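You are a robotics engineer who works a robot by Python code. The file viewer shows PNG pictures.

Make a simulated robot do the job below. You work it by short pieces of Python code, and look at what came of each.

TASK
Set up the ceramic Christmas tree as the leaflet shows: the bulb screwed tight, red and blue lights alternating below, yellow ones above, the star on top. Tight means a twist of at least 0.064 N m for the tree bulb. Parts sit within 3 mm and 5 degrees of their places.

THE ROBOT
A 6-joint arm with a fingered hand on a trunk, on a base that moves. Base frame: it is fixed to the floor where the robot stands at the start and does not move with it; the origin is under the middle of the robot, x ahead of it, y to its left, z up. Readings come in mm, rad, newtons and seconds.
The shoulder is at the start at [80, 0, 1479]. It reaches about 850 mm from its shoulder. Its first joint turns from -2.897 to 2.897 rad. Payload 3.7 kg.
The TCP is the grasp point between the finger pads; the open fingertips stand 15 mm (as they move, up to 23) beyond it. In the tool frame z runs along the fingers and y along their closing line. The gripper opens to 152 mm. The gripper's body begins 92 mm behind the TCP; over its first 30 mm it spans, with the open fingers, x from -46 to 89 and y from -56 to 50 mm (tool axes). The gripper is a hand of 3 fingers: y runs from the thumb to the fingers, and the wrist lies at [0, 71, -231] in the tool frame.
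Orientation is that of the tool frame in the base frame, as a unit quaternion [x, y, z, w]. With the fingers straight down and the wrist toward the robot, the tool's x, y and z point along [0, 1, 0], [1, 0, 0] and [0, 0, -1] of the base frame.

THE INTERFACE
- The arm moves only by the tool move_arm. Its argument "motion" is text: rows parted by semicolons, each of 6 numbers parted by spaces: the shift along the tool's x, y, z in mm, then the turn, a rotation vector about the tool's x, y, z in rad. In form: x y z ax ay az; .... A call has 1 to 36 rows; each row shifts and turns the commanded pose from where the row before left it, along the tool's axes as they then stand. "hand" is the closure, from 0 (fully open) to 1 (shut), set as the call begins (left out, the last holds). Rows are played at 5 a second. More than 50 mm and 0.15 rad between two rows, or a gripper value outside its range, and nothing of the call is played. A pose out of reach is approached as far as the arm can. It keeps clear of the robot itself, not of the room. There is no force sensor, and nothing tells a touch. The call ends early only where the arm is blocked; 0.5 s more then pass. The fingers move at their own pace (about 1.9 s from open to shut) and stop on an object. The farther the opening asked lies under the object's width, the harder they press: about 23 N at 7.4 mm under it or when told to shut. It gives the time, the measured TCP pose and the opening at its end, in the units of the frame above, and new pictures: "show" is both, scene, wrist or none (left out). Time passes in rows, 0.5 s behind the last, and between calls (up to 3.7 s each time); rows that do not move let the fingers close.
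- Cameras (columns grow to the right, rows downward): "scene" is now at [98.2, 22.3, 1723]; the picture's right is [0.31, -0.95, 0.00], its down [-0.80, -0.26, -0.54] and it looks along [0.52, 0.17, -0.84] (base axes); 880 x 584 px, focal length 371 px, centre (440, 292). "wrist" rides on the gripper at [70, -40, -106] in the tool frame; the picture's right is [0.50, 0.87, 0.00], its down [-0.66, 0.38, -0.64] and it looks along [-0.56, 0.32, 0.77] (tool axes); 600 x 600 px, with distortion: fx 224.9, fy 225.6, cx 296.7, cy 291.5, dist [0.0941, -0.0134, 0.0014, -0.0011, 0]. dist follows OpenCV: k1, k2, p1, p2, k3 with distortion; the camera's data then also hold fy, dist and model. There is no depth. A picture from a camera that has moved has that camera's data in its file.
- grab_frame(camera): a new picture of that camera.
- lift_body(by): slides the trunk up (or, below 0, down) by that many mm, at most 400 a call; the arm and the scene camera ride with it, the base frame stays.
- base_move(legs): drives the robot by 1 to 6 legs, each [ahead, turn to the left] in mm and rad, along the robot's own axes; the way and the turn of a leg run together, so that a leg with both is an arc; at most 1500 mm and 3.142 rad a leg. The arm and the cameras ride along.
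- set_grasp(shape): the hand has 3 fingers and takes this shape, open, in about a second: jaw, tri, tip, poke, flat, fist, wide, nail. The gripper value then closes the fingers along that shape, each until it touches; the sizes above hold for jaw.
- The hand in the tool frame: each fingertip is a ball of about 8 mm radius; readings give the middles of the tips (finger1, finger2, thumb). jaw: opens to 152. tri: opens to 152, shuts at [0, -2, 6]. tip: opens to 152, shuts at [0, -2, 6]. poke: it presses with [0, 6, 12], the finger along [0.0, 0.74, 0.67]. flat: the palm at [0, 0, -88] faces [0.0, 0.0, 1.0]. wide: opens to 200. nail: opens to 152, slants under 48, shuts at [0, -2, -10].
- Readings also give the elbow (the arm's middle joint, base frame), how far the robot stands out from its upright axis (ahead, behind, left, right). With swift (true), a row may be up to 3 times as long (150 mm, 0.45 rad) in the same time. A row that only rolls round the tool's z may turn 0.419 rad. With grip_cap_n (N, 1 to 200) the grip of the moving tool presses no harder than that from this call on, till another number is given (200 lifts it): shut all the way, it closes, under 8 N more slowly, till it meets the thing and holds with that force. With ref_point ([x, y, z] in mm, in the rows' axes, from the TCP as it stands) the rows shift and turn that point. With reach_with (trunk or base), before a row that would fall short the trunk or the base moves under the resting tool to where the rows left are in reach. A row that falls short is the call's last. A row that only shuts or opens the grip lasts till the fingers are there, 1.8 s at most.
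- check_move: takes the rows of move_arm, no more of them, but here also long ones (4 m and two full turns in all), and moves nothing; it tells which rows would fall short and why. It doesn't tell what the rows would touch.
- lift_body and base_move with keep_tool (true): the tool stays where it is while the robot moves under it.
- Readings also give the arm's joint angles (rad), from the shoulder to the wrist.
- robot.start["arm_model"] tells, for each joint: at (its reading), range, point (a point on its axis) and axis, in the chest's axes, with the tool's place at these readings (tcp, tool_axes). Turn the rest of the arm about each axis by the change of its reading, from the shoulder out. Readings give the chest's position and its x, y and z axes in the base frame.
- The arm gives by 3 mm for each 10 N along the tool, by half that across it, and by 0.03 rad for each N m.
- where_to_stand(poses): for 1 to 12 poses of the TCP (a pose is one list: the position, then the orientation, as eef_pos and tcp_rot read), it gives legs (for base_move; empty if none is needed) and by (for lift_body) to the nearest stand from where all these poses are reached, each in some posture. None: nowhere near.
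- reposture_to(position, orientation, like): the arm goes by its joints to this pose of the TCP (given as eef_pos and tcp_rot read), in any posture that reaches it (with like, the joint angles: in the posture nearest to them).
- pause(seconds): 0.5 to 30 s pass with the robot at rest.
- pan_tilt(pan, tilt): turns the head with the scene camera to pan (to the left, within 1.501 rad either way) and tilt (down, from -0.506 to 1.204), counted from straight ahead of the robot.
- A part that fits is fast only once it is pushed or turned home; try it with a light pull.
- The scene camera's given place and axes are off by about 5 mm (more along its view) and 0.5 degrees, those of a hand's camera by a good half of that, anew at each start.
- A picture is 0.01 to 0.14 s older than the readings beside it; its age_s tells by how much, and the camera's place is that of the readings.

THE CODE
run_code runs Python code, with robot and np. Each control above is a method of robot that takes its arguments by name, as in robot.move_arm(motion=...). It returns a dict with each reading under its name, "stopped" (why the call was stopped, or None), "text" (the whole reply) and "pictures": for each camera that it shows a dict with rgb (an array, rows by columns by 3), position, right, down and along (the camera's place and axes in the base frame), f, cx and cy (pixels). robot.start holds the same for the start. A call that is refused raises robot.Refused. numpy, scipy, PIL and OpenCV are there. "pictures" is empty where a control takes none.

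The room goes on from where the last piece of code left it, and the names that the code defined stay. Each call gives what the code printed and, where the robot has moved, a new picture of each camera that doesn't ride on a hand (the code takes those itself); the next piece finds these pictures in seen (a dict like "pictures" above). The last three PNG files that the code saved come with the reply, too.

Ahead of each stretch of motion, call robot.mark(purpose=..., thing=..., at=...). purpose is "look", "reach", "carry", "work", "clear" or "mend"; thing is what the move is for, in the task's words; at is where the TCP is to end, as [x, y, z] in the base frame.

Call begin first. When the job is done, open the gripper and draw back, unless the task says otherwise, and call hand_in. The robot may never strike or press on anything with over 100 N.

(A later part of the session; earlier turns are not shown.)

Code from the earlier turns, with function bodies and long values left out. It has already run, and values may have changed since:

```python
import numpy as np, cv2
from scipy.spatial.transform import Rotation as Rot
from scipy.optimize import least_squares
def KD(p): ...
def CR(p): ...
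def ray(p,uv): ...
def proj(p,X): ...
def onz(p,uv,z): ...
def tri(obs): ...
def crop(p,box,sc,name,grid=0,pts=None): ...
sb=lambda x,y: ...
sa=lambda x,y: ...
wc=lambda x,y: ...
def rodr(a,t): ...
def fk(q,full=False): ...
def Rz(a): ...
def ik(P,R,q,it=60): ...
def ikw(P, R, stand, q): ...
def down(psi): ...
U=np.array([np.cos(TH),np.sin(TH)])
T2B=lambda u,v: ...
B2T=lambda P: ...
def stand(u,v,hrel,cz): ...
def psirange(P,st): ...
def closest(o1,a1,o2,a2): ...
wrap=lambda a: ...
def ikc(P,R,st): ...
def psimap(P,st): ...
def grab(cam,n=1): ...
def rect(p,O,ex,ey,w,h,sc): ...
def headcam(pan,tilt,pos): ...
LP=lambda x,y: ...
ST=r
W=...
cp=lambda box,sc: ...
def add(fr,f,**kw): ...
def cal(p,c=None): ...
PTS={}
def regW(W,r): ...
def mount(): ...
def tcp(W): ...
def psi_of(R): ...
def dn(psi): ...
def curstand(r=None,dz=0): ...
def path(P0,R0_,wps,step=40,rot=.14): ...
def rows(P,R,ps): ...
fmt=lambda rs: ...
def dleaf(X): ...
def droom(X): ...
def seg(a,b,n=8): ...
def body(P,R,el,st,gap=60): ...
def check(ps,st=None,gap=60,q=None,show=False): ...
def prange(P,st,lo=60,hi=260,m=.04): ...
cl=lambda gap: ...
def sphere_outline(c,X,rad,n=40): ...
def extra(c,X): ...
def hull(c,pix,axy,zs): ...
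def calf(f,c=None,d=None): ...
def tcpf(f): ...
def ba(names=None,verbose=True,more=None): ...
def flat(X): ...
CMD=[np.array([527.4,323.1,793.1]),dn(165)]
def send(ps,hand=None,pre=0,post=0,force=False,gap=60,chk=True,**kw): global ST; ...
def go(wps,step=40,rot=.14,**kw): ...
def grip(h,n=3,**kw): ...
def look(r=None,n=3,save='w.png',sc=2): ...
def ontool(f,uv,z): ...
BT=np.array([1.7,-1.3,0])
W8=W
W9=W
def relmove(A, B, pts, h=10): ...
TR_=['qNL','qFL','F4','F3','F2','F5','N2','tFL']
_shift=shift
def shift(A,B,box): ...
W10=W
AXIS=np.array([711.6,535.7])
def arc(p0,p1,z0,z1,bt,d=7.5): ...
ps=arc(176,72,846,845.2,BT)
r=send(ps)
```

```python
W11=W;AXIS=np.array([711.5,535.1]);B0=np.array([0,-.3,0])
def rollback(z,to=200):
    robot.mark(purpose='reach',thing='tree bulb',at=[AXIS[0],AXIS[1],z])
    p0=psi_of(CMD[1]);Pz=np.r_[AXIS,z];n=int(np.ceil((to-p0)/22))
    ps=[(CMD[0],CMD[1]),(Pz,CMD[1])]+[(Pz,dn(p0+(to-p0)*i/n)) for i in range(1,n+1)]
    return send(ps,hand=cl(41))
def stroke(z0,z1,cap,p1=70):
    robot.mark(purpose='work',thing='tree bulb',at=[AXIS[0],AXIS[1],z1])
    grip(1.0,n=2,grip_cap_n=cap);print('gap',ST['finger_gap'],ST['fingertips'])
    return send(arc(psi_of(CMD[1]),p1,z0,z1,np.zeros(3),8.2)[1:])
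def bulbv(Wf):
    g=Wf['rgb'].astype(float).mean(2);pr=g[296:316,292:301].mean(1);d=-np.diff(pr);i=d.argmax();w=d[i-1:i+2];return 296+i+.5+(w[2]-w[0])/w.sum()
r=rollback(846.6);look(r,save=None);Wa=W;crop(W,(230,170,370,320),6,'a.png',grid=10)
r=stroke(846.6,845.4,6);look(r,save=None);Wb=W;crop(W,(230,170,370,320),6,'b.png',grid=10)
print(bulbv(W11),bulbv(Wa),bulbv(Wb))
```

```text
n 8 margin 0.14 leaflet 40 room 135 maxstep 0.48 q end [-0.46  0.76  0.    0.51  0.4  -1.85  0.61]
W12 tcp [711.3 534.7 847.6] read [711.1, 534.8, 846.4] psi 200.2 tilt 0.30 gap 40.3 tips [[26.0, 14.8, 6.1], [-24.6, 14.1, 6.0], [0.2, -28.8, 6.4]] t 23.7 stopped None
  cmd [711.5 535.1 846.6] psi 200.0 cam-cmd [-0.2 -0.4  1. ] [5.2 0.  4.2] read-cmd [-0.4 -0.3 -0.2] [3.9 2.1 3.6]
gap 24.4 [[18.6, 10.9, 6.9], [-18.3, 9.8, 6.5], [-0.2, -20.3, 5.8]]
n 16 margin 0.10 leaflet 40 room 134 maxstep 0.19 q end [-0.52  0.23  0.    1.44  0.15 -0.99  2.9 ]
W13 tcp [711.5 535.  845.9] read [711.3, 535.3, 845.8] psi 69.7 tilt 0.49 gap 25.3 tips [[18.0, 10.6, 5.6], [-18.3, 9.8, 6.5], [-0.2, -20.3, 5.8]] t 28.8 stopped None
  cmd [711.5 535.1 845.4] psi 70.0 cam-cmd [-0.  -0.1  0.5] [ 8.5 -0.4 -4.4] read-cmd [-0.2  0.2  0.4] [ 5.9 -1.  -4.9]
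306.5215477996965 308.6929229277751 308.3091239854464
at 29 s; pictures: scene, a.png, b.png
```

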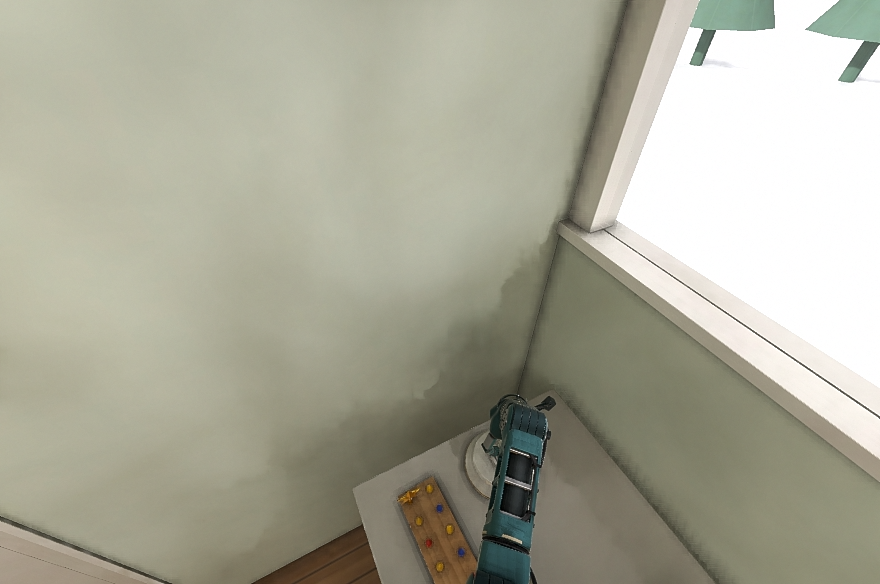

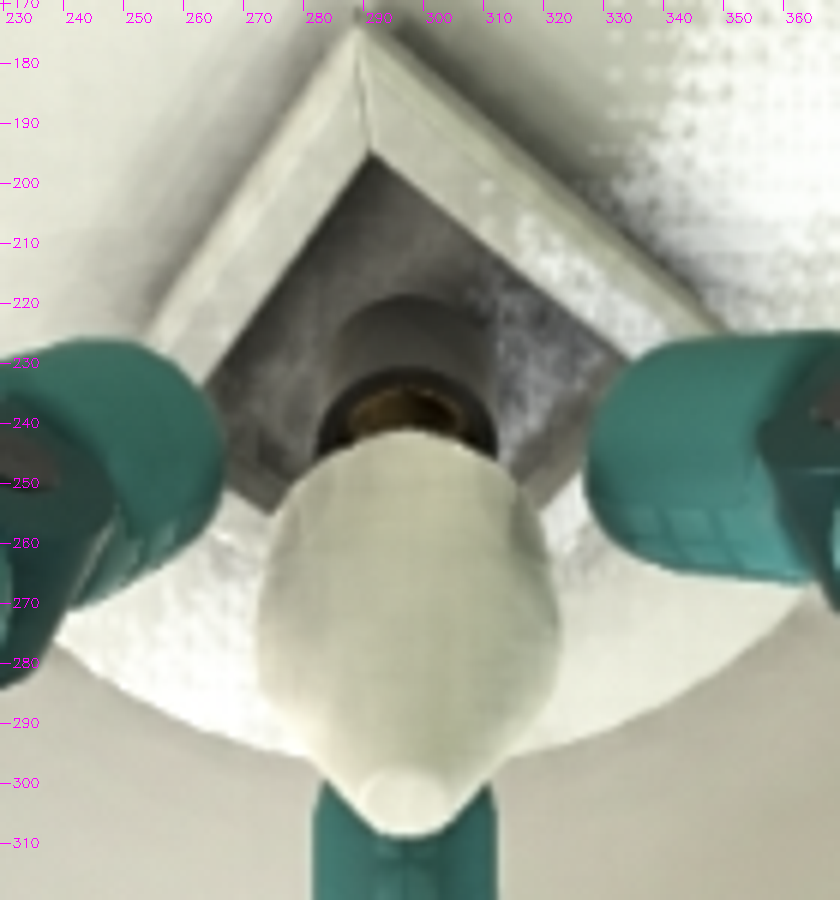

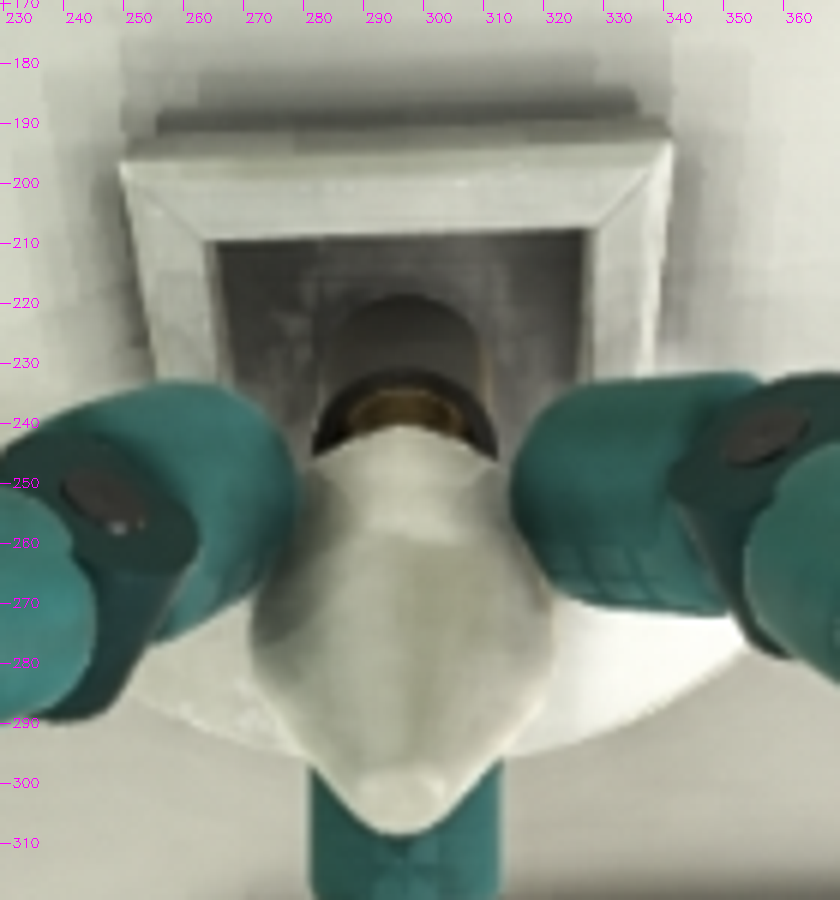

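```python
W13=W
def progress(A,B):
    d,rot,n=relmove(A,B,[PTS['qFL'],PTS['qFR'],PTS['F4'],PTS['F3'],PTS['F2'],PTS['N3'],PTS['N2'],np.r_[T2B(347,-9),742],np.r_[AXIS+66*U,793],np.r_[AXIS+84*U,746]],h=9)
    s,cc=shift(A,B,(282,294,313,314));s2,cc2=shift(A,B,(284,226,310,238))
    cA=calf(A);top=np.r_[AXIS,870.];rim=np.r_[AXIS+9*U,810.6]
    c=dict(cA);c['position']=cA['position']+d;R2=Rot.from_rotvec(rot/1e3).as_matrix()@CR(cA);c['right'],c['down'],c['along']=R2.T
    k=(proj(cA,top+[0,0,1])-proj(cA,top))[1];e=s-(proj(c,top)-proj(cA,top));e2=s2-(proj(c,rim)-proj(cA,rim))
    print('cam',d,rot,n,'top shift',s,cc,'bulb dz %.2f'%(e[1]/k),'rim res',e2.round(2),cc2)
r=rollback(845.6);look(r,save=None);W14=W
r=stroke(845.6,844.6,6);look(r,save=None);W15=W;crop(W,(230,170,370,320),6,'b.png',grid=10)
progress(W13,W15)
```

```text
n 8 margin 0.10 leaflet 40 room 135 maxstep 0.49 q end [-0.45  0.76  0.    0.52  0.4  -1.85  0.61]
W14 tcp [710.7 534.4 845.8] read [711.3, 533.1, 844.5] psi 199.9 tilt 0.34 gap 39.8 tips [[25.7, 13.8, 7.4], [-24.4, 12.8, 6.5], [-0.7, -28.5, 7.1]] t 31.7 stopped None
  cmd [711.5 535.1 845.6] psi 200.0 cam-cmd [-0.8 -0.7  0.2] [ 1.   5.8 -0.9] read-cmd [-0.2 -2.  -1.1] [1.8 6.1 0.8]
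gap 26.9 [[19.8, 11.2, 6.5], [-17.8, 9.6, 5.9], [-0.4, -19.6, 5.5]]
n 16 margin 0.10 leaflet 38 room 134 maxstep 0.19 q end [-0.52  0.22  0.    1.45  0.15 -0.99  2.91]
W15 tcp [712.7 534.5 843.6] read [711.7, 534.3, 843.7] psi 69.7 tilt 0.28 gap 26.8 tips [[17.9, 10.9, 7.2], [-17.8, 9.6, 5.9], [0.3, -21.7, 4.8]] t 37.0 stopped None
  cmd [711.5 535.1 844.6] psi 70.0 cam-cmd [ 1.2 -0.6 -1. ] [ 4.6  1.6 -5.3] read-cmd [ 0.2 -0.8 -0.9] [ 6.3  0.9 -6.9]
cam [ 0.15  0.96 -1.73] [-0.3  2.3 -0.1] 10 top shift [1.   0.86] 0.979 bulb dz -1.07 rim res [-0.36  0.05] 0.936
at 37 s; pictures: scene, b.png
```

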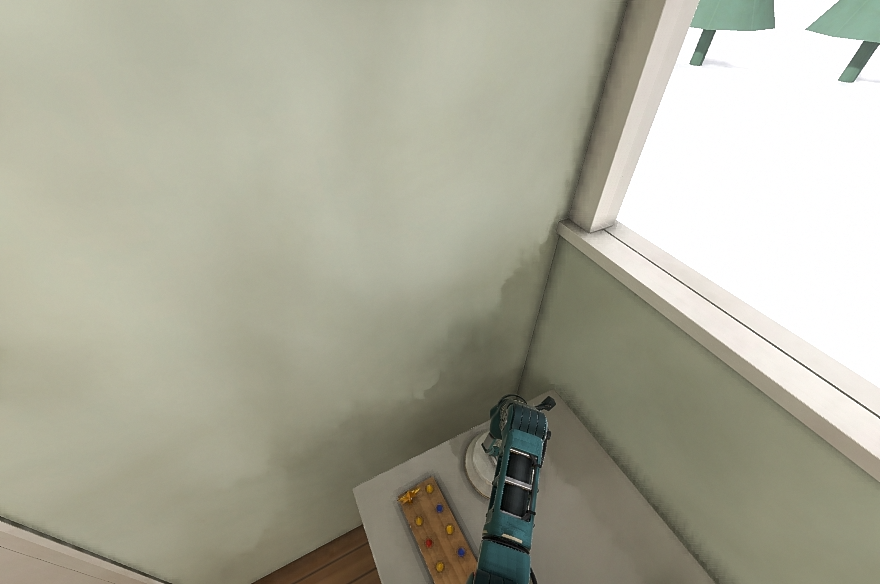

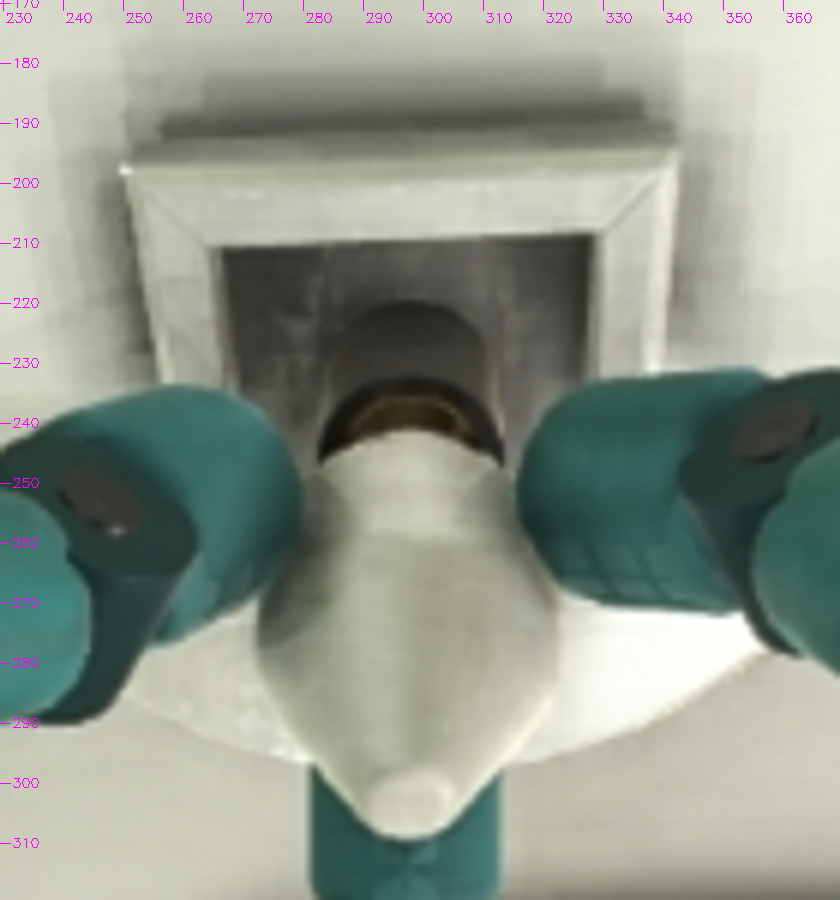

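```python
r=rollback(844.4);look(r,save=None);W16=W
r=stroke(844.4,843.4,6);look(r,save=None);W17=W;crop(W,(230,170,370,320),6,'b.png',grid=10)
progress(W15,W17)
```

```text
n 8 margin 0.10 leaflet 41 room 135 maxstep 0.49 q end [-0.45  0.78  0.    0.47  0.39 -1.83  0.6 ]
W16 tcp [711.  533.9 844.1] read [709.7, 532.2, 843.2] psi 199.7 tilt 0.09 gap 40.4 tips [[24.6, 13.2, 6.5], [-25.3, 14.7, 6.3], [0.4, -29.7, 6.4]] t 40.1 stopped None
  cmd [711.5 535.1 844.4] psi 200.0 cam-cmd [-0.5 -1.2 -0.3] [ 0.5  1.4 -4.8] read-cmd [-1.8 -2.9 -1.2] [ 2.3  3.3 -3.7]
gap 25.8 [[18.8, 11.0, 5.6], [-16.9, 9.6, 5.7], [0.3, -20.6, 6.4]]
n 16 margin 0.10 leaflet 39 room 135 maxstep 0.19 q end [-0.51  0.22  0.    1.44  0.15 -0.98  2.9 ]
W17 tcp [711.2 535.8 841.1] read [711.9, 534.4, 841.2] psi 69.7 tilt 0.51 gap 26.5 tips [[18.8, 11.0, 5.6], [-18.2, 10.1, 6.7], [0.3, -20.6, 6.4]] t 45.0 stopped None
  cmd [711.5 535.1 843.4] psi 70.0 cam-cmd [-0.3  0.7 -2.3] [ 8.3 -3.4 -4.8] read-cmd [ 0.4 -0.7 -2.2] [ 5.6 -3.  -4.9]
cam [-0.84  0.45 -2.22] [-0.7 -4.7  6.2] 10 top shift [0.05 1.53] 0.991 bulb dz -1.11 rim res [ 0.15 -0.34] 0.973
at 45 s; pictures: scene, b.png
```

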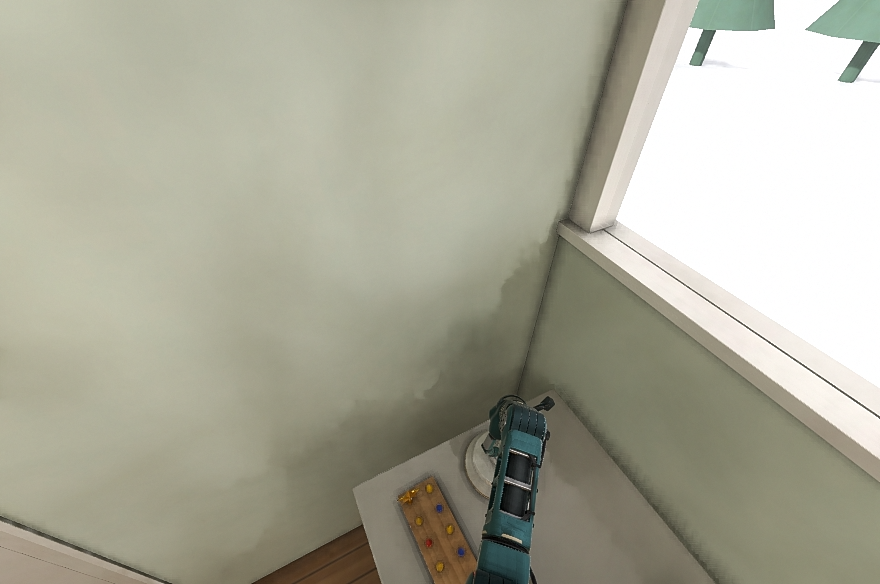

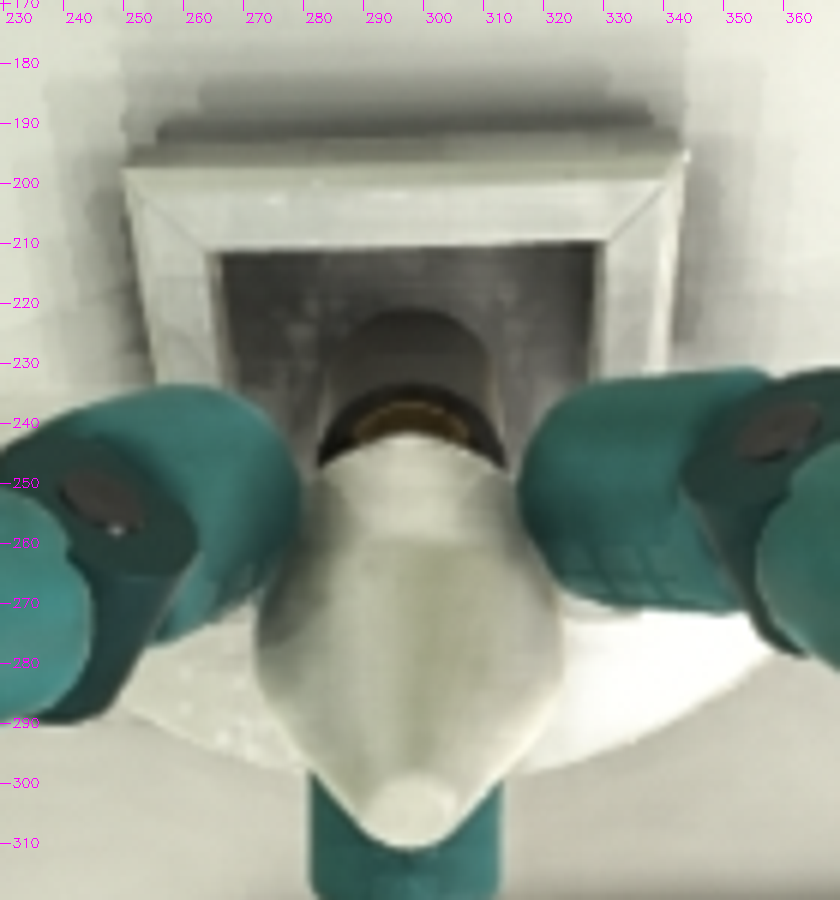

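```python
r=rollback(843.4);look(r,save=None);W18=W
r=stroke(843.4,842.6,6);look(r,save=None);W19=W;crop(W,(230,170,370,320),6,'b.png',grid=10)
progress(W17,W19)
```

```text
n 8 margin 0.10 leaflet 39 room 136 maxstep 0.49 q end [-0.45  0.76  0.    0.51  0.39 -1.85  0.61]
W18 tcp [710.7 536.1 840.8] read [711.5, 533.9, 840.8] psi 199.8 tilt 0.19 gap 41.2 tips [[24.6, 13.8, 5.9], [-25.4, 14.1, 5.5], [-0.1, -28.9, 5.9]] t 47.9 stopped None
  cmd [711.5 535.1 843.4] psi 200.0 cam-cmd [-0.8  1.  -2.6] [ 2.7 -1.9 -3.9] read-cmd [ 0.  -1.2 -2.6] [ 2.8  0.5 -3.7]
gap 25.1 [[18.2, 11.0, 6.7], [-17.9, 11.2, 6.5], [-0.9, -21.0, 6.4]]
n 16 margin 0.10 leaflet 39 room 135 maxstep 0.20 q end [-0.52  0.23  0.    1.43  0.15 -0.98  2.9 ]
W19 tcp [712.2 535.2 839.9] read [712.3, 534.3, 839.7] psi 69.4 tilt 0.27 gap 25.6 tips [[18.9, 10.0, 5.2], [-17.9, 11.2, 6.5], [-0.9, -21.0, 6.4]] t 52.9 stopped None
  cmd [711.5 535.1 842.6] psi 70.0 cam-cmd [ 0.7  0.1 -2.7] [  4.4  -1.7 -10.3] read-cmd [ 0.8 -0.8 -2.9] [ 5.6 -3.  -8.9]
cam [ 1.   -1.06 -0.77] [ -0.1  -0.1 -14.6] 8 top shift [-0.5   1.01] 0.984 bulb dz -0.92 rim res [-0.28 -0.09] 0.977
at 53 s; pictures: scene, b.png
```

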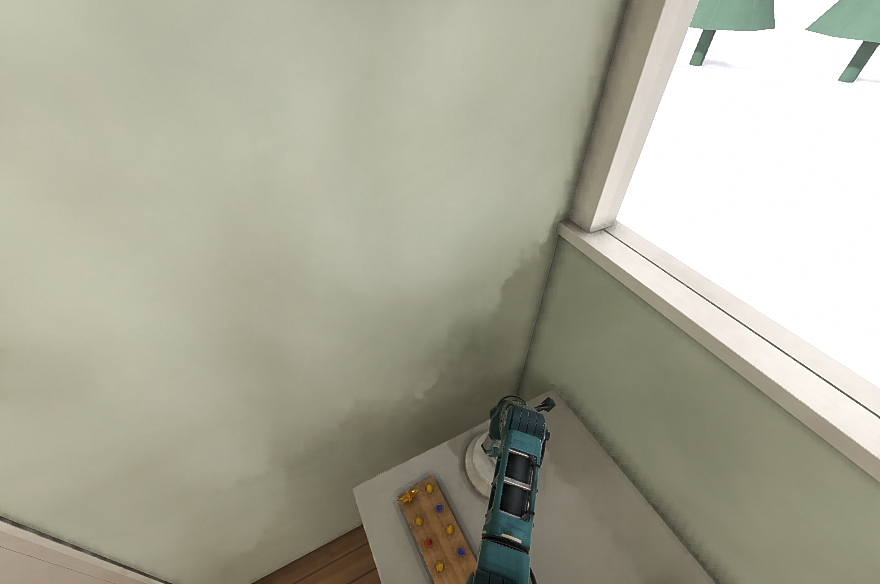

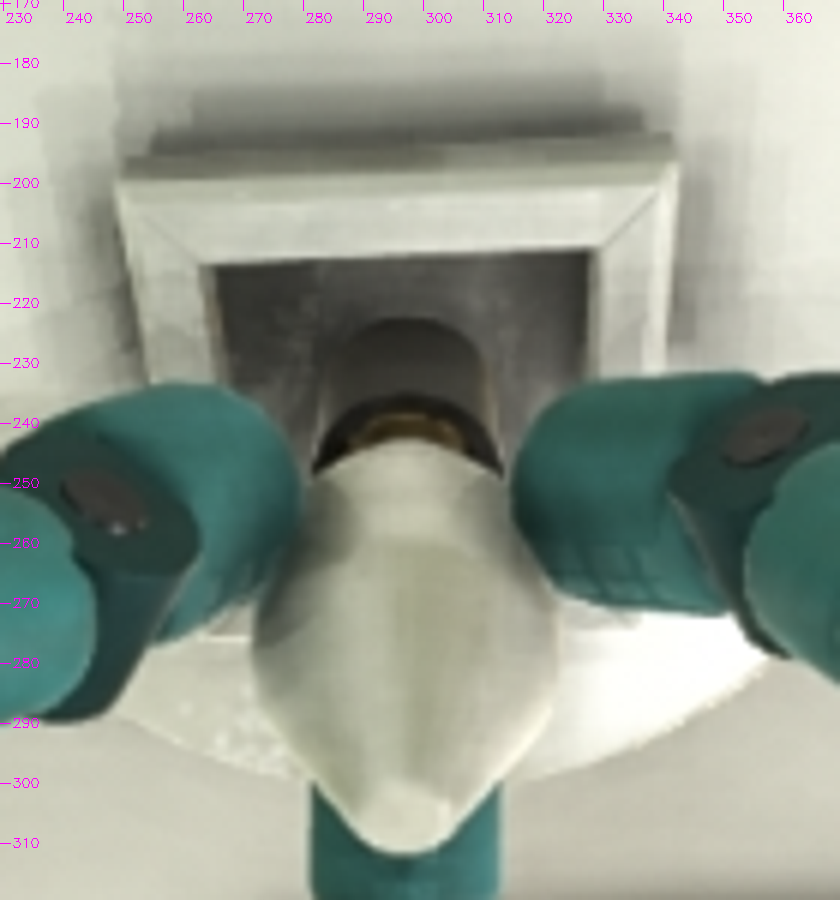

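```python
print(ST['chest position'],ST['trunk travel left (down, up)'])
CMD[0]=CMD[0]+[0,0,-2.6];CMD[1]=Rot.from_rotvec([.004,-.001,-.004]).as_matrix()@CMD[1]
CMD[1]=CMD[1]
def rollback(z,to=200):
    robot.mark(purpose='reach',thing='tree bulb',at=[AXIS[0],AXIS[1],z])
    p0=psi_of(CMD[1]);Pz=np.r_[AXIS,z];n=int(np.ceil((to-p0)/22))
    ps=[(CMD[0],CMD[1]),(Pz,dn(p0))]+[(Pz,dn(p0+(to-p0)*i/n)) for i in range(1,n+1)]
    return send(ps,hand=cl(41))
r=rollback(841.6);look(r,save=None);W20=W
r=stroke(841.6,840.8,6);look(r,save=None);W21=W;crop(W,(230,170,370,320),6,'b.png',grid=10)
progress(W19,W21)
```

```text
[422.5, 109.5, 1409.3] [-770.0, 70.0]
n 8 margin 0.09 leaflet 39 room 137 maxstep 0.50 q end [-0.46  0.78  0.    0.46  0.39 -1.82  0.6 ]
W20 tcp [711.5 534.  841.2] read [711.3, 533.6, 842.2] psi 200.0 tilt 0.16 gap 40.3 tips [[25.5, 14.8, 6.0], [-24.6, 13.7, 5.7], [-0.1, -28.7, 6.2]] t 55.8 stopped None
  cmd [711.5 535.1 841.6] psi 200.0 cam-cmd [-0.  -1.1 -0.4] [-2.7  0.3 -0.7] read-cmd [-0.2 -1.5  0.6] [0.  0.  1.9]
gap 24.7 [[19.6, 10.3, 4.8], [-18.5, 9.5, 6.3], [-0.2, -20.3, 5.9]]
n 16 margin 0.10 leaflet 38 room 136 maxstep 0.20 q end [-0.52  0.23  0.    1.43  0.15 -0.98  2.91]
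W21 tcp [711.1 536.3 840.4] read [711.3, 535.8, 840.3] psi 69.5 tilt 0.31 gap 25.6 tips [[18.2, 11.2, 5.8], [-18.5, 9.5, 6.3], [-0.2, -20.3, 5.9]] t 60.9 stopped None
  cmd [711.5 535.1 840.8] psi 70.0 cam-cmd [-0.4  1.2 -0.4] [ 2.8  4.7 -7.9] read-cmd [-0.2  0.7 -0.5] [ 2.7  3.6 -8.9]
cam [ 0.25 -1.4  -1.28] [10.4 10.6  2.4] 10 top shift [ 1.76 -2.51] 0.96 bulb dz -1.61 rim res [ 1.34 -0.11] 0.984
at 61 s; pictures: scene, b.png
```

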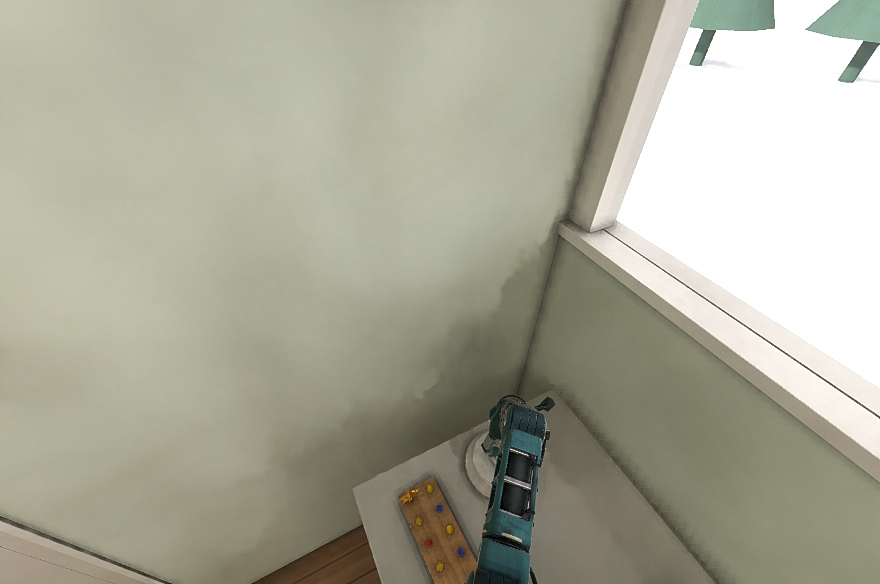

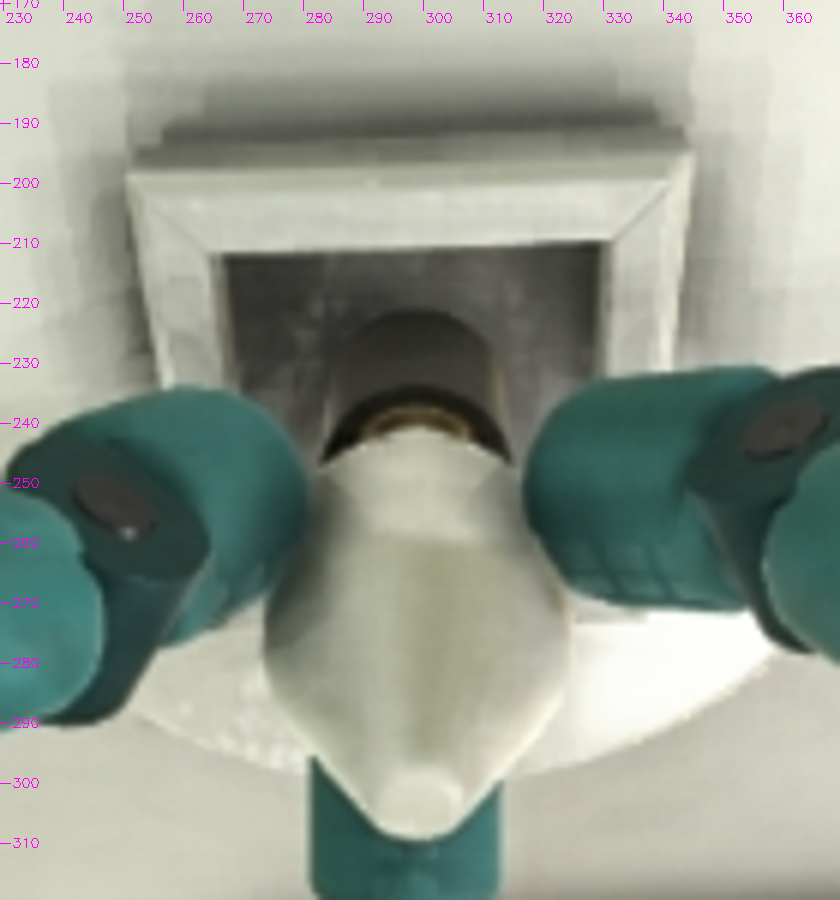

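```python
cA=calf('W13')
CORN=[onz(cA,uv,z) for uv,z in[((265,209),800.6),((327,207),800.6),((250,196),799),((341,193),799),((527,311),745),((240,388),743),((267,325),750)]]
CORN+=[PTS[k]-[0,0,12] for k in('F4','F3','F2','N3','N2')]
def relmove(A,B,X3s,h=8):
    cA=calf(A);uv=[];X=[]
    for X3 in X3s:
        X3=PTS[X3] if isinstance(X3,str) else X3
        u,v=proj(cA,X3);s,cc=shift(A,B,(int(u)-h,int(v)-h,int(u)+h+1,int(v)+h+1))
        if cc>.93: uv.append(np.array([u,v])+s);X.append(X3)
    def res(x):
        c=dict(cA);c['position']=cA['position']+x[:3];R2=Rot.from_rotvec(x[3:]).as_matrix()@CR(cA);c['right'],c['down'],c['along']=R2.T
        return np.r_[(proj(c,X)-np.array(uv)).ravel()/.15,x[3:]/.01]
    s=least_squares(res,np.zeros(6),x_scale=[1,1,1,.003,.003,.003],loss='cauchy');relmove.res=s.fun[:-3]*.15;return s.x[:3].round(2),(s.x[3:]*1e3).round(1),len(X)
def progress(A,B):
    d,rot,n=relmove(A,B,CORN)
    s,cc=shift(A,B,(286,302,309,315))
    cA=calf(A);top=np.r_[AXIS-3*U,868.]
    c=dict(cA);c['position']=cA['position']+d;R2=Rot.from_rotvec(rot/1e3).as_matrix()@CR(cA);c['right'],c['down'],c['along']=R2.T
    k=(proj(cA,top+[0,0,1])-proj(cA,top))[1];e=s-(proj(c,top)-proj(cA,top))
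    print(A['name'],B['name'],'cam',d,rot,n,'rms %.2f'%relmove.res.std(),'top',s,cc,'bulb dz %.2f side %.2f'%(e[1]/k,e[0]))
for B_ in(W15,W17,W19,W21): progress(W13,B_)
progress(W19,W21)
```

```text
W13 W15 cam [ 0.21  0.39 -1.21] [ 1.1  1.1 -2. ] 12 rms 0.22 top [1.34 0.82] 0.993 bulb dz -0.75 side 0.17
W13 W17 cam [-0.8   1.47 -3.25] [-2.1 -4.4  6.2] 9 rms 0.64 top [1.38 2.42] 0.992 bulb dz -1.61 side -0.25
W13 W19 cam [ 0.4   0.33 -5.01] [-3.  -1.1 -6.1] 11 rms 0.33 top [0.62 3.45] 0.992 bulb dz -3.17 side -0.26
W13 W21 cam [ 0.06  1.22 -4.54] [ 1.   3.  -0.1] 11 rms 0.20 top [2.68 0.97] 0.992 bulb dz -3.76 side 0.14
W19 W21 cam [-0.4   1.11  0.71] [2.5 3.1 5.7] 12 rms 1.04 top [ 2.11 -2.52] 0.99 bulb dz -0.42 side 0.23
at 61 s; pictures: none, as the robot has not moved
```

```python
robot.mark(purpose='reach',thing='tree bulb',at=[AXIS[0],AXIS[1],841])
r=grip(cl(41),n=1);look(r,save=None);W22=W;progress(W21,W22);print(relmove.res.round(1))
def rollback(z,to=200):
    robot.mark(purpose='reach',thing='tree bulb',at=[AXIS[0],AXIS[1],z])
    p0=psi_of(CMD[1]);Pz=np.r_[AXIS,z];n=int(np.ceil((to-p0)/22))
    ps=([(Pz,dn(p0))] if np.linalg.norm(Pz-CMD[0])>.01 else [])+[(Pz,dn(p0+(to-p0)*i/n)) for i in range(1,n+1)]
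    return send(ps)
r=rollback(840.8);look(r,save=None);W23=W
r=stroke(840.8,840.4,6);look(r,save=None);W24=W;crop(W,(230,170,370,320),6,'b.png',grid=10)
progress(W21,W24);print(relmove.res.round(1));progress(W13,W24)
```

```text
W22 tcp [712.1 534.8 840.1] read [711.3, 533.6, 839.0] psi 69.8 tilt 0.15 gap 40.6 tips [[25.3, 14.3, 6.9], [-25.2, 14.2, 6.0], [0.5, -29.9, 5.7]] t 62.0 stopped None
  cmd [711.5 535.1 840.8] psi 70.0 cam-cmd [ 0.6 -0.3 -0.7] [-1.9  1.8 -2.8] read-cmd [-0.2 -1.5 -1.8] [-3.6  2.7 -4.9]
W21 W22 cam [ 0.65 -0.91 -1.77] [-8.9 -1.2 -0.8] 10 rms 0.11 top [-3.34  2.54] 0.988 bulb dz -0.46 side -0.04
[-0.1 -0.2  0.   0.   0.1 -0.  -0.1  0.1 -0.3 -0.1 -0.   0.2  0.2  0.1  0.  -0.   0.1 -0.1 -0.   0. ]
n 6 margin 0.18 leaflet 38 room 137 maxstep 0.49 q end [-0.46  0.77  0.    0.48  0.39 -1.83  0.6 ]
W23 tcp [711.2 534.5 838.9] read [711.3, 533.5, 838.8] psi 200.0 tilt 0.25 gap 40.5 tips [[25.3, 14.3, 6.9], [-25.2, 14.2, 6.0], [0.3, -27.7, 6.4]] t 63.8 stopped None
  cmd [711.5 535.1 840.8] psi 200.0 cam-cmd [-0.3 -0.6 -1.9] [-4.1  1.6  0.2] read-cmd [-0.2 -1.6 -2. ] [-4.9  3.4  0.8]
gap 24.4 [[19.2, 10.8, 5.4], [-17.7, 10.7, 6.2], [-0.3, -20.6, 6.2]]
n 16 margin 0.10 leaflet 38 room 136 maxstep 0.22 q end [-0.52  0.22  0.    1.43  0.15 -0.97  2.91]
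W24 tcp [711.1 535.8 838.5] read [711.7, 535.1, 839.9] psi 69.4 tilt 0.24 gap 23.4 tips [[18.2, 11.1, 5.9], [-17.7, 10.7, 6.2], [0.2, -21.2, 6.5]] t 68.7 stopped None
  cmd [711.5 535.1 840.4] psi 70.0 cam-cmd [-0.4  0.7 -1.9] [ -0.1   4.1 -10.2] read-cmd [ 0.2  0.  -0.5] [  0.3   2.  -10.8]
W21 W24 cam [ 0.51 -0.21 -1.69] [-7.6  1.  -4.7] 12 rms 0.34 top [-1.28  0.88] 0.996 bulb dz -1.19 side -0.32
[-0.  -0.  -0.  -0.1  0.4 -0.  -0.1  0.2 -1.1  0.1 -0.2 -0.1 -0.2  0.1  0.1  0.1  0.1 -0.   0.8  0.8  0.  -0.2  0.1 -0.1]
W13 W24 cam [ 0.54  0.97 -6.56] [-6.9  4.5 -4.6] 10 rms 0.20 top [1.43 1.86] 0.993 bulb dz -5.23 side 0.03
at 69 s; pictures: scene, b.png
```

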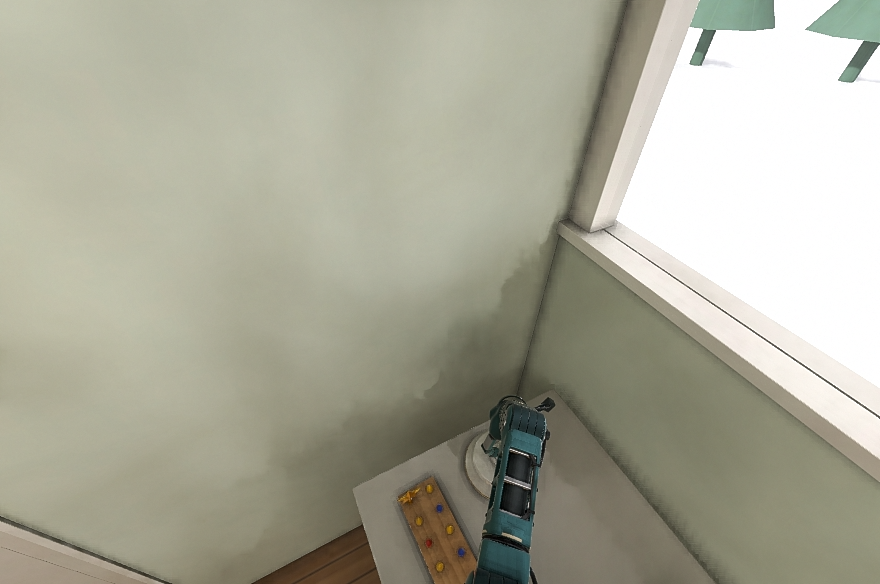

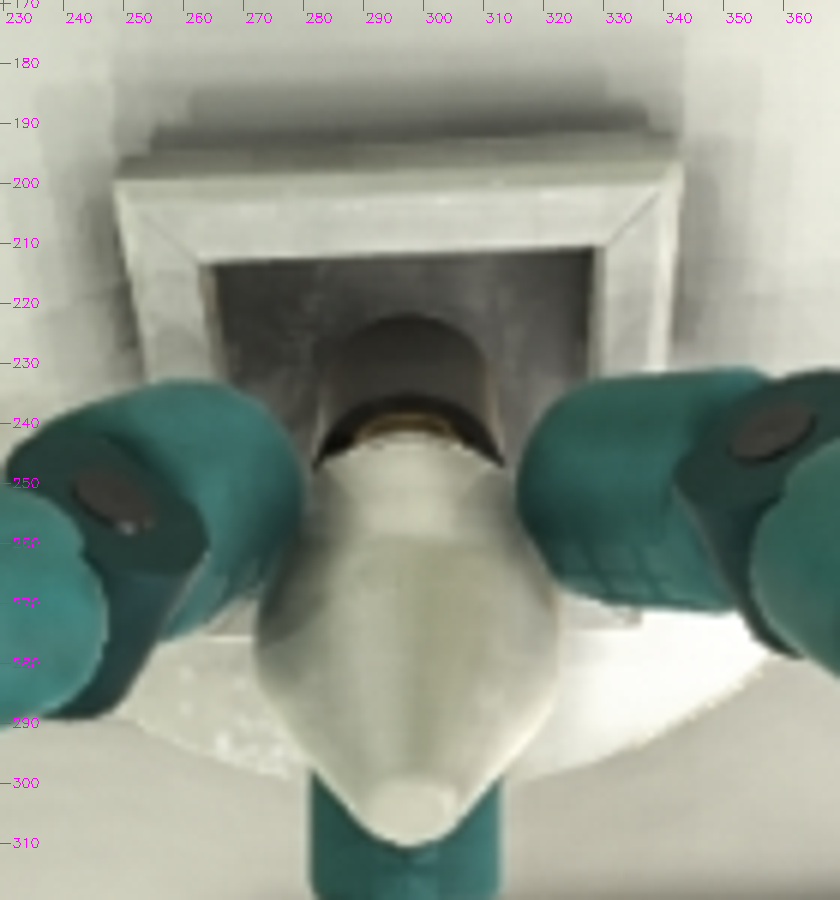

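```python
def vedge(Wf,u0,u1,v,sg,h=4):
    g=Wf['rgb'].astype(float).mean(2);pr=g[v-h-2:v+h+3,u0:u1].mean(1);d=sg*np.diff(pr);i=2+d[2:-2].argmax();w=np.clip(d[i-2:i+3],0,None)**2;return v-h-2+i+.5+(w*np.arange(-2,3)).sum()/w.sum()
def bulbz(Wf):
    P,R=tcp(Wf);c=cal(Wf)
    rad=np.r_[(c['position']-P)[:2],0];rad/=np.linalg.norm(rad);A3=np.r_[AXIS,0]
    obs=[]
    for X,sg,h in((A3+rad*82.5+[0,0,748],1,6),(A3+np.r_[U*21.7,800.6],-1,4),(A3+rad*10.5+[0,0,810.6],-1,3),(np.r_[T2B(0,-230),743],-1,5),(np.r_[T2B(184,-215),743],1,0)):
        if h==0: continue
        u,v=proj(c,X);u=int(round(u));obs.append((X,vedge(Wf,u-3,u+4,int(round(v)),sg,h),v))
    u=int(round(proj(c,A3+[0,0,866])[0]))
    return [round(o[1],2) for o in obs],round(vedge(Wf,u-2,u+3,310,-1,4),2),round(vedge(Wf,u-2,u+3,241,1,3),2),[round(o[2],1) for o in obs],P[2].round(1)
for Wf in(W13,W15,W17,W19,W21,W22,W24): print(Wf['name'],bulbz(Wf))
crop(W24,(230,50,430,400),3,'a.png',grid=10)
```

```text
W13 ([np.float64(74.51), np.float64(208.53), np.float64(231.19), np.float64(388.48)], np.float64(308.49), np.float64(240.48), [np.float64(79.2), np.float64(208.4), np.float64(231.0), np.float64(390.4)], np.float64(845.8))
W15 ([np.float64(85.52), np.float64(209.5), np.float64(232.46), np.float64(388.85)], np.float64(309.0), np.float64(241.55), [np.float64(81.4), np.float64(211.4), np.float64(234.2), np.float64(391.0)], np.float64(843.6))
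W17 ([np.float64(73.83), np.float64(210.57), np.float64(233.63), np.float64(390.98)], np.float64(310.74), np.float64(241.98), [np.float64(79.6), np.float64(211.2), np.float64(234.3), np.float64(393.5)], np.float64(841.2))
W19 ([np.float64(75.33), np.float64(211.99), np.float64(235.28), np.float64(391.5)], np.float64(311.76), np.float64(242.81), [np.float64(81.3), np.float64(213.4), np.float64(236.5), np.float64(393.4)], np.float64(840.0))
W21 ([np.float64(72.62), np.float64(210.89), np.float64(233.79), np.float64(390.21)], np.float64(309.38), np.float64(240.82), [np.float64(77.5), np.float64(211.3), np.float64(234.6), np.float64(391.5)], np.float64(840.4))
W22 ([np.float64(74.4), np.float64(212.48), np.float64(235.73), np.float64(390.57)], np.float64(311.79), np.float64(242.68), [np.float64(79.9), np.float64(212.8), np.float64(236.0), np.float64(392.1)], np.float64(840.2))
W24 ([np.float64(72.55), np.float64(211.72), np.float64(235.31), np.float64(389.98)], np.float64(310.44), np.float64(241.82), [np.float64(77.5), np.float64(212.5), np.float64(236.0), np.float64(392.3)], np.float64(838.5))
at 69 s; pictures: a.png
```

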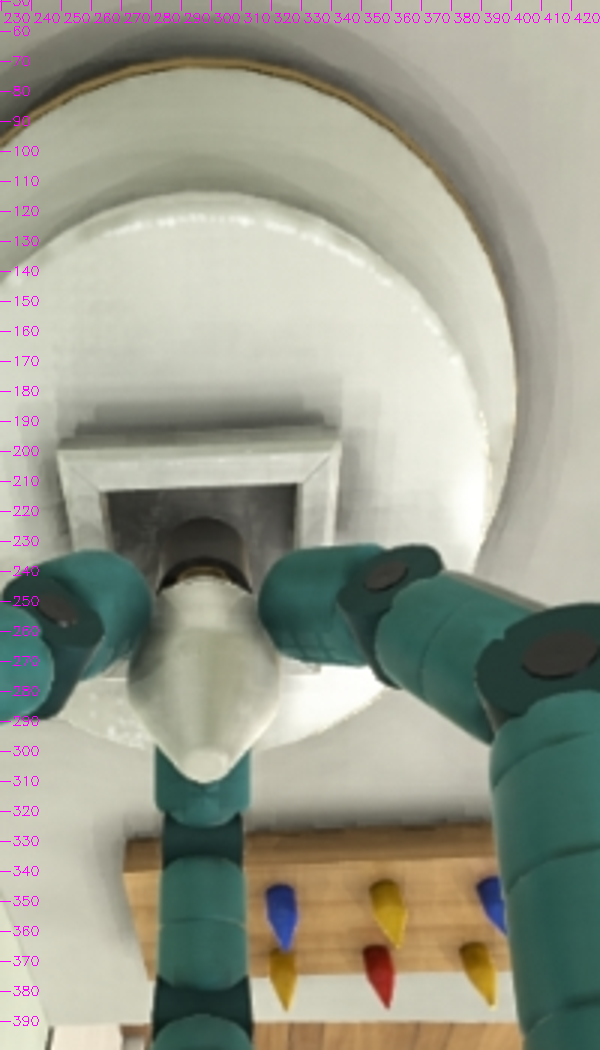

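```python
CMD[0]=CMD[0]+[0,0,-1.5];CMD[1]=Rot.from_rotvec([-.002,.002,-.003]).as_matrix()@CMD[1]
def rollback(z,to=200):
    robot.mark(purpose='reach',thing='tree bulb',at=[AXIS[0],AXIS[1],z])
    p0=psi_of(CMD[1]);Pz=np.r_[AXIS,z];n=int(np.ceil((to-p0)/22))
    ps=[(CMD[0],CMD[1]),(Pz,dn(p0))]+[(Pz,dn(p0+(to-p0)*i/n)) for i in range(1,n+1)]
    return send(ps,hand=cl(41))
r=rollback(839.6);look(r,save=None);W25=W
r=stroke(839.6,839.0,6);look(r,save=None,n=6);W26=W;crop(W,(230,170,370,320),6,'b.png',grid=10)
progress(W24,W26);print(relmove.res.round(1));progress(W13,W26);print(bulbz(W26))
```

```text
n 8 margin 0.10 leaflet 39 room 137 maxstep 0.50 q end [-0.45  0.78  0.    0.45  0.39 -1.81  0.59]
W25 tcp [711.6 534.7 840.4] read [711.4, 533.9, 839.4] psi 200.0 tilt 0.12 gap 41.0 tips [[24.8, 14.9, 6.6], [-24.7, 13.5, 6.3], [0.1, -28.2, 6.3]] t 72.0 stopped None
  cmd [711.5 535.1 839.6] psi 200.0 cam-cmd [ 0.1 -0.4  0.8] [-2.1  0.2 -0.4] read-cmd [-0.1 -1.2 -0.2] [-3.3  2.3  1.9]
gap 25.3 [[18.4, 11.4, 6.1], [-18.8, 9.1, 5.9], [-0.4, -20.5, 5.7]]
n 16 margin 0.10 leaflet 40 room 137 maxstep 0.20 q end [-0.52  0.23  0.    1.41  0.15 -0.96  2.9 ]
W26 tcp [711.9 534.8 840.4] read [712.0, 533.9, 840.3] psi 69.5 tilt 0.08 gap 26.6 tips [[17.9, 10.7, 6.3], [-18.8, 9.1, 5.9], [-0.4, -20.5, 5.7]] t 77.0 stopped None
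  cmd [711.5 535.1 839. ] psi 70.0 cam-cmd [ 0.4 -0.3  1.4] [-1.2 -0.6 -7.9] read-cmd [ 0.5 -1.2  1.3] [-2.3 -1.6 -6.9]
W24 W26 cam [-0.49 -0.13  1.09] [-2.3 -6.   1.5] 12 rms 0.39 top [-0.87 -2.32] 0.992 bulb dz -0.84 side -0.01
[ 0.   0.   0.1 -0.  -0.6  0.2 -0.  -0.2  0.   0.1 -0.1  0.1 -0.  -0.1  0.1 -0.1  0.1 -0.1 -1.3 -1.4 -0.  -0.  -0.   0.1]
W13 W26 cam [ 0.05  0.81 -4.99] [-7.7 -2.3 -2.6] 11 rms 0.23 top [ 0.55 -0.4 ] 0.995 bulb dz -5.79 side -0.06
([np.float64(73.57), np.float64(211.71), np.float64(234.96), np.float64(390.58)], np.float64(308.09), np.float64(240.25), [np.float64(80.2), np.float64(212.5), np.float64(235.7), np.float64(392.2)], np.float64(840.4))
at 77 s; pictures: scene, b.png
```

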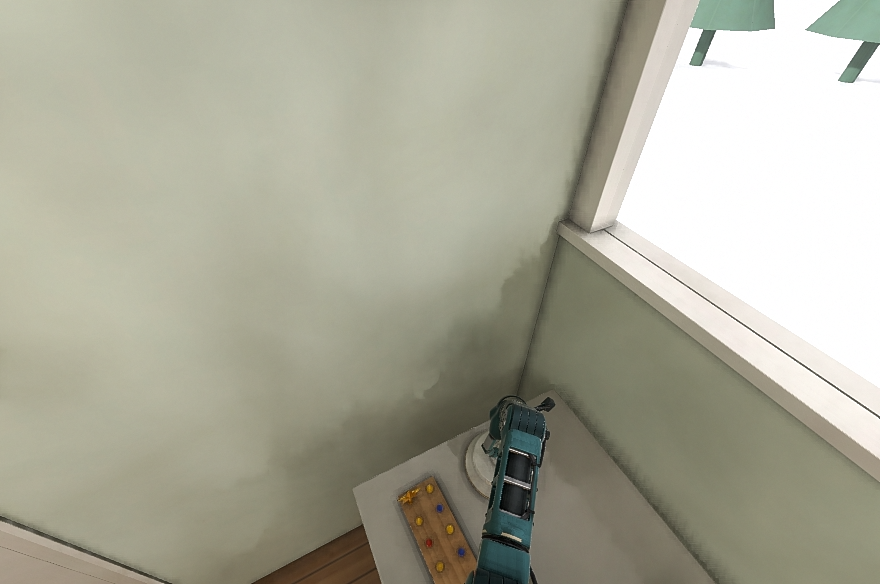

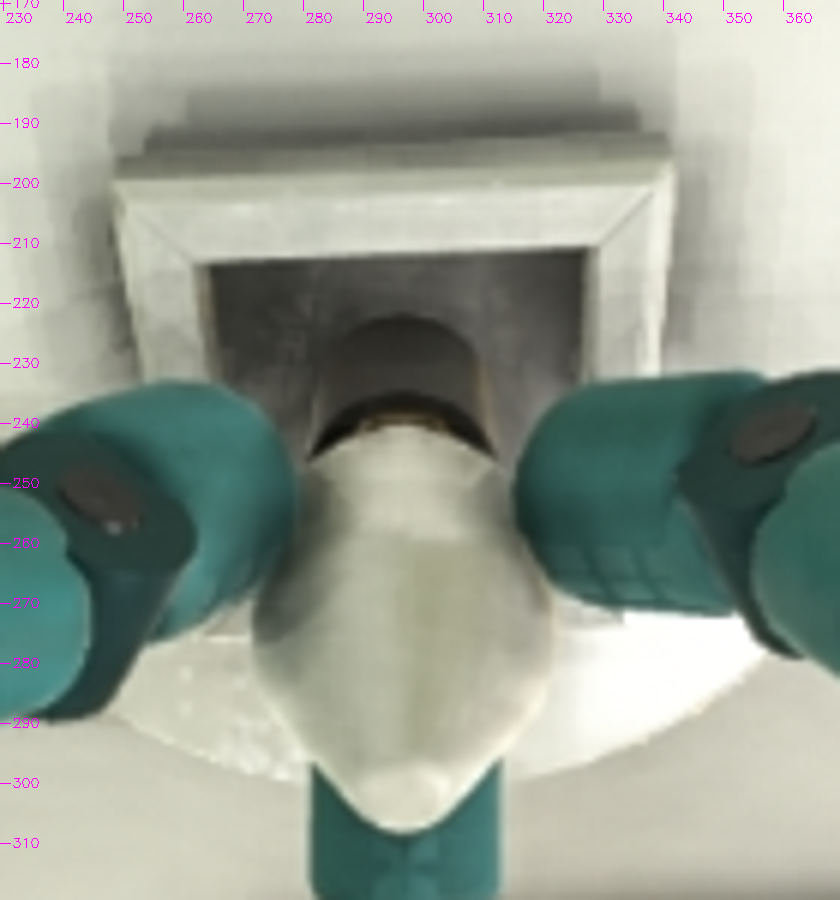

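```python
CMD[0]=CMD[0]+[0,0,.8]
r=rollback(838.6);look(r,save=None);W27=W
r=stroke(838.6,838.0,6);look(r,save=None,n=6);W28=W;crop(W,(230,170,370,320),6,'b.png',grid=10)
progress(W26,W28);print(relmove.res.round(1));progress(W13,W28);print(bulbz(W28))
```

```text
n 8 margin 0.11 leaflet 40 room 138 maxstep 0.50 q end [-0.45  0.8   0.    0.41  0.39 -1.79  0.58]
W27 tcp [711.1 533.8 839.4] read [710.9, 534.3, 839.1] psi 200.2 tilt 0.15 gap 40.6 tips [[24.1, 14.1, 5.0], [-25.1, 14.3, 5.5], [0.3, -29.0, 6.1]] t 79.9 stopped None
  cmd [711.5 535.1 838.6] psi 200.0 cam-cmd [-0.4 -1.3  0.8] [-2.4  1.2  3.5] read-cmd [-0.6 -0.8  0.5] [-4.9  3.4  3.6]
gap 26.1 [[18.6, 11.0, 5.7], [-18.3, 10.1, 5.7], [-0.8, -21.3, 5.2]]
n 16 margin 0.10 leaflet 39 room 137 maxstep 0.20 q end [-0.51  0.23  0.    1.42  0.16 -0.96  2.9 ]
W28 tcp [710.6 534.8 840.3] read [710.5, 534.1, 839.5] psi 69.8 tilt 0.19 gap 27.1 tips [[18.1, 11.0, 4.7], [-16.7, 10.0, 5.4], [-0.8, -21.3, 5.2]] t 84.9 stopped None
  cmd [711.5 535.1 838. ] psi 70.0 cam-cmd [-0.9 -0.3  2.3] [-0.4  3.2 -3.8] read-cmd [-1.  -1.   1.5] [ 0.3  2.  -2.6]
W26 W28 cam [-0.53  0.04 -1.04] [2.9 3.2 7.7] 11 rms 0.28 top [-0.26 -1.26] 0.994 bulb dz -0.98 side 0.20
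[-0.2  0.2 -0.   0.   0.1 -0.1  0.  -0.1 -0.   0.3  0.   0.1 -0.1  0.  -0.1 -0.1 -0.8 -1.   0.2  0.   0.  -0.1]
W13 W28 cam [-0.54  0.69 -6.05] [-3.6  1.   5.9] 10 rms 0.14 top [ 0.29 -1.65] 0.994 bulb dz -6.78 side 0.35
([np.float64(71.66), np.float64(211.02), np.float64(234.18), np.float64(390.99)], np.float64(306.59), np.float64(238.94), [np.float64(76.1), np.float64(210.3), np.float64(233.7), np.float64(391.4)], np.float64(840.3))
at 85 s; pictures: scene, b.png
```

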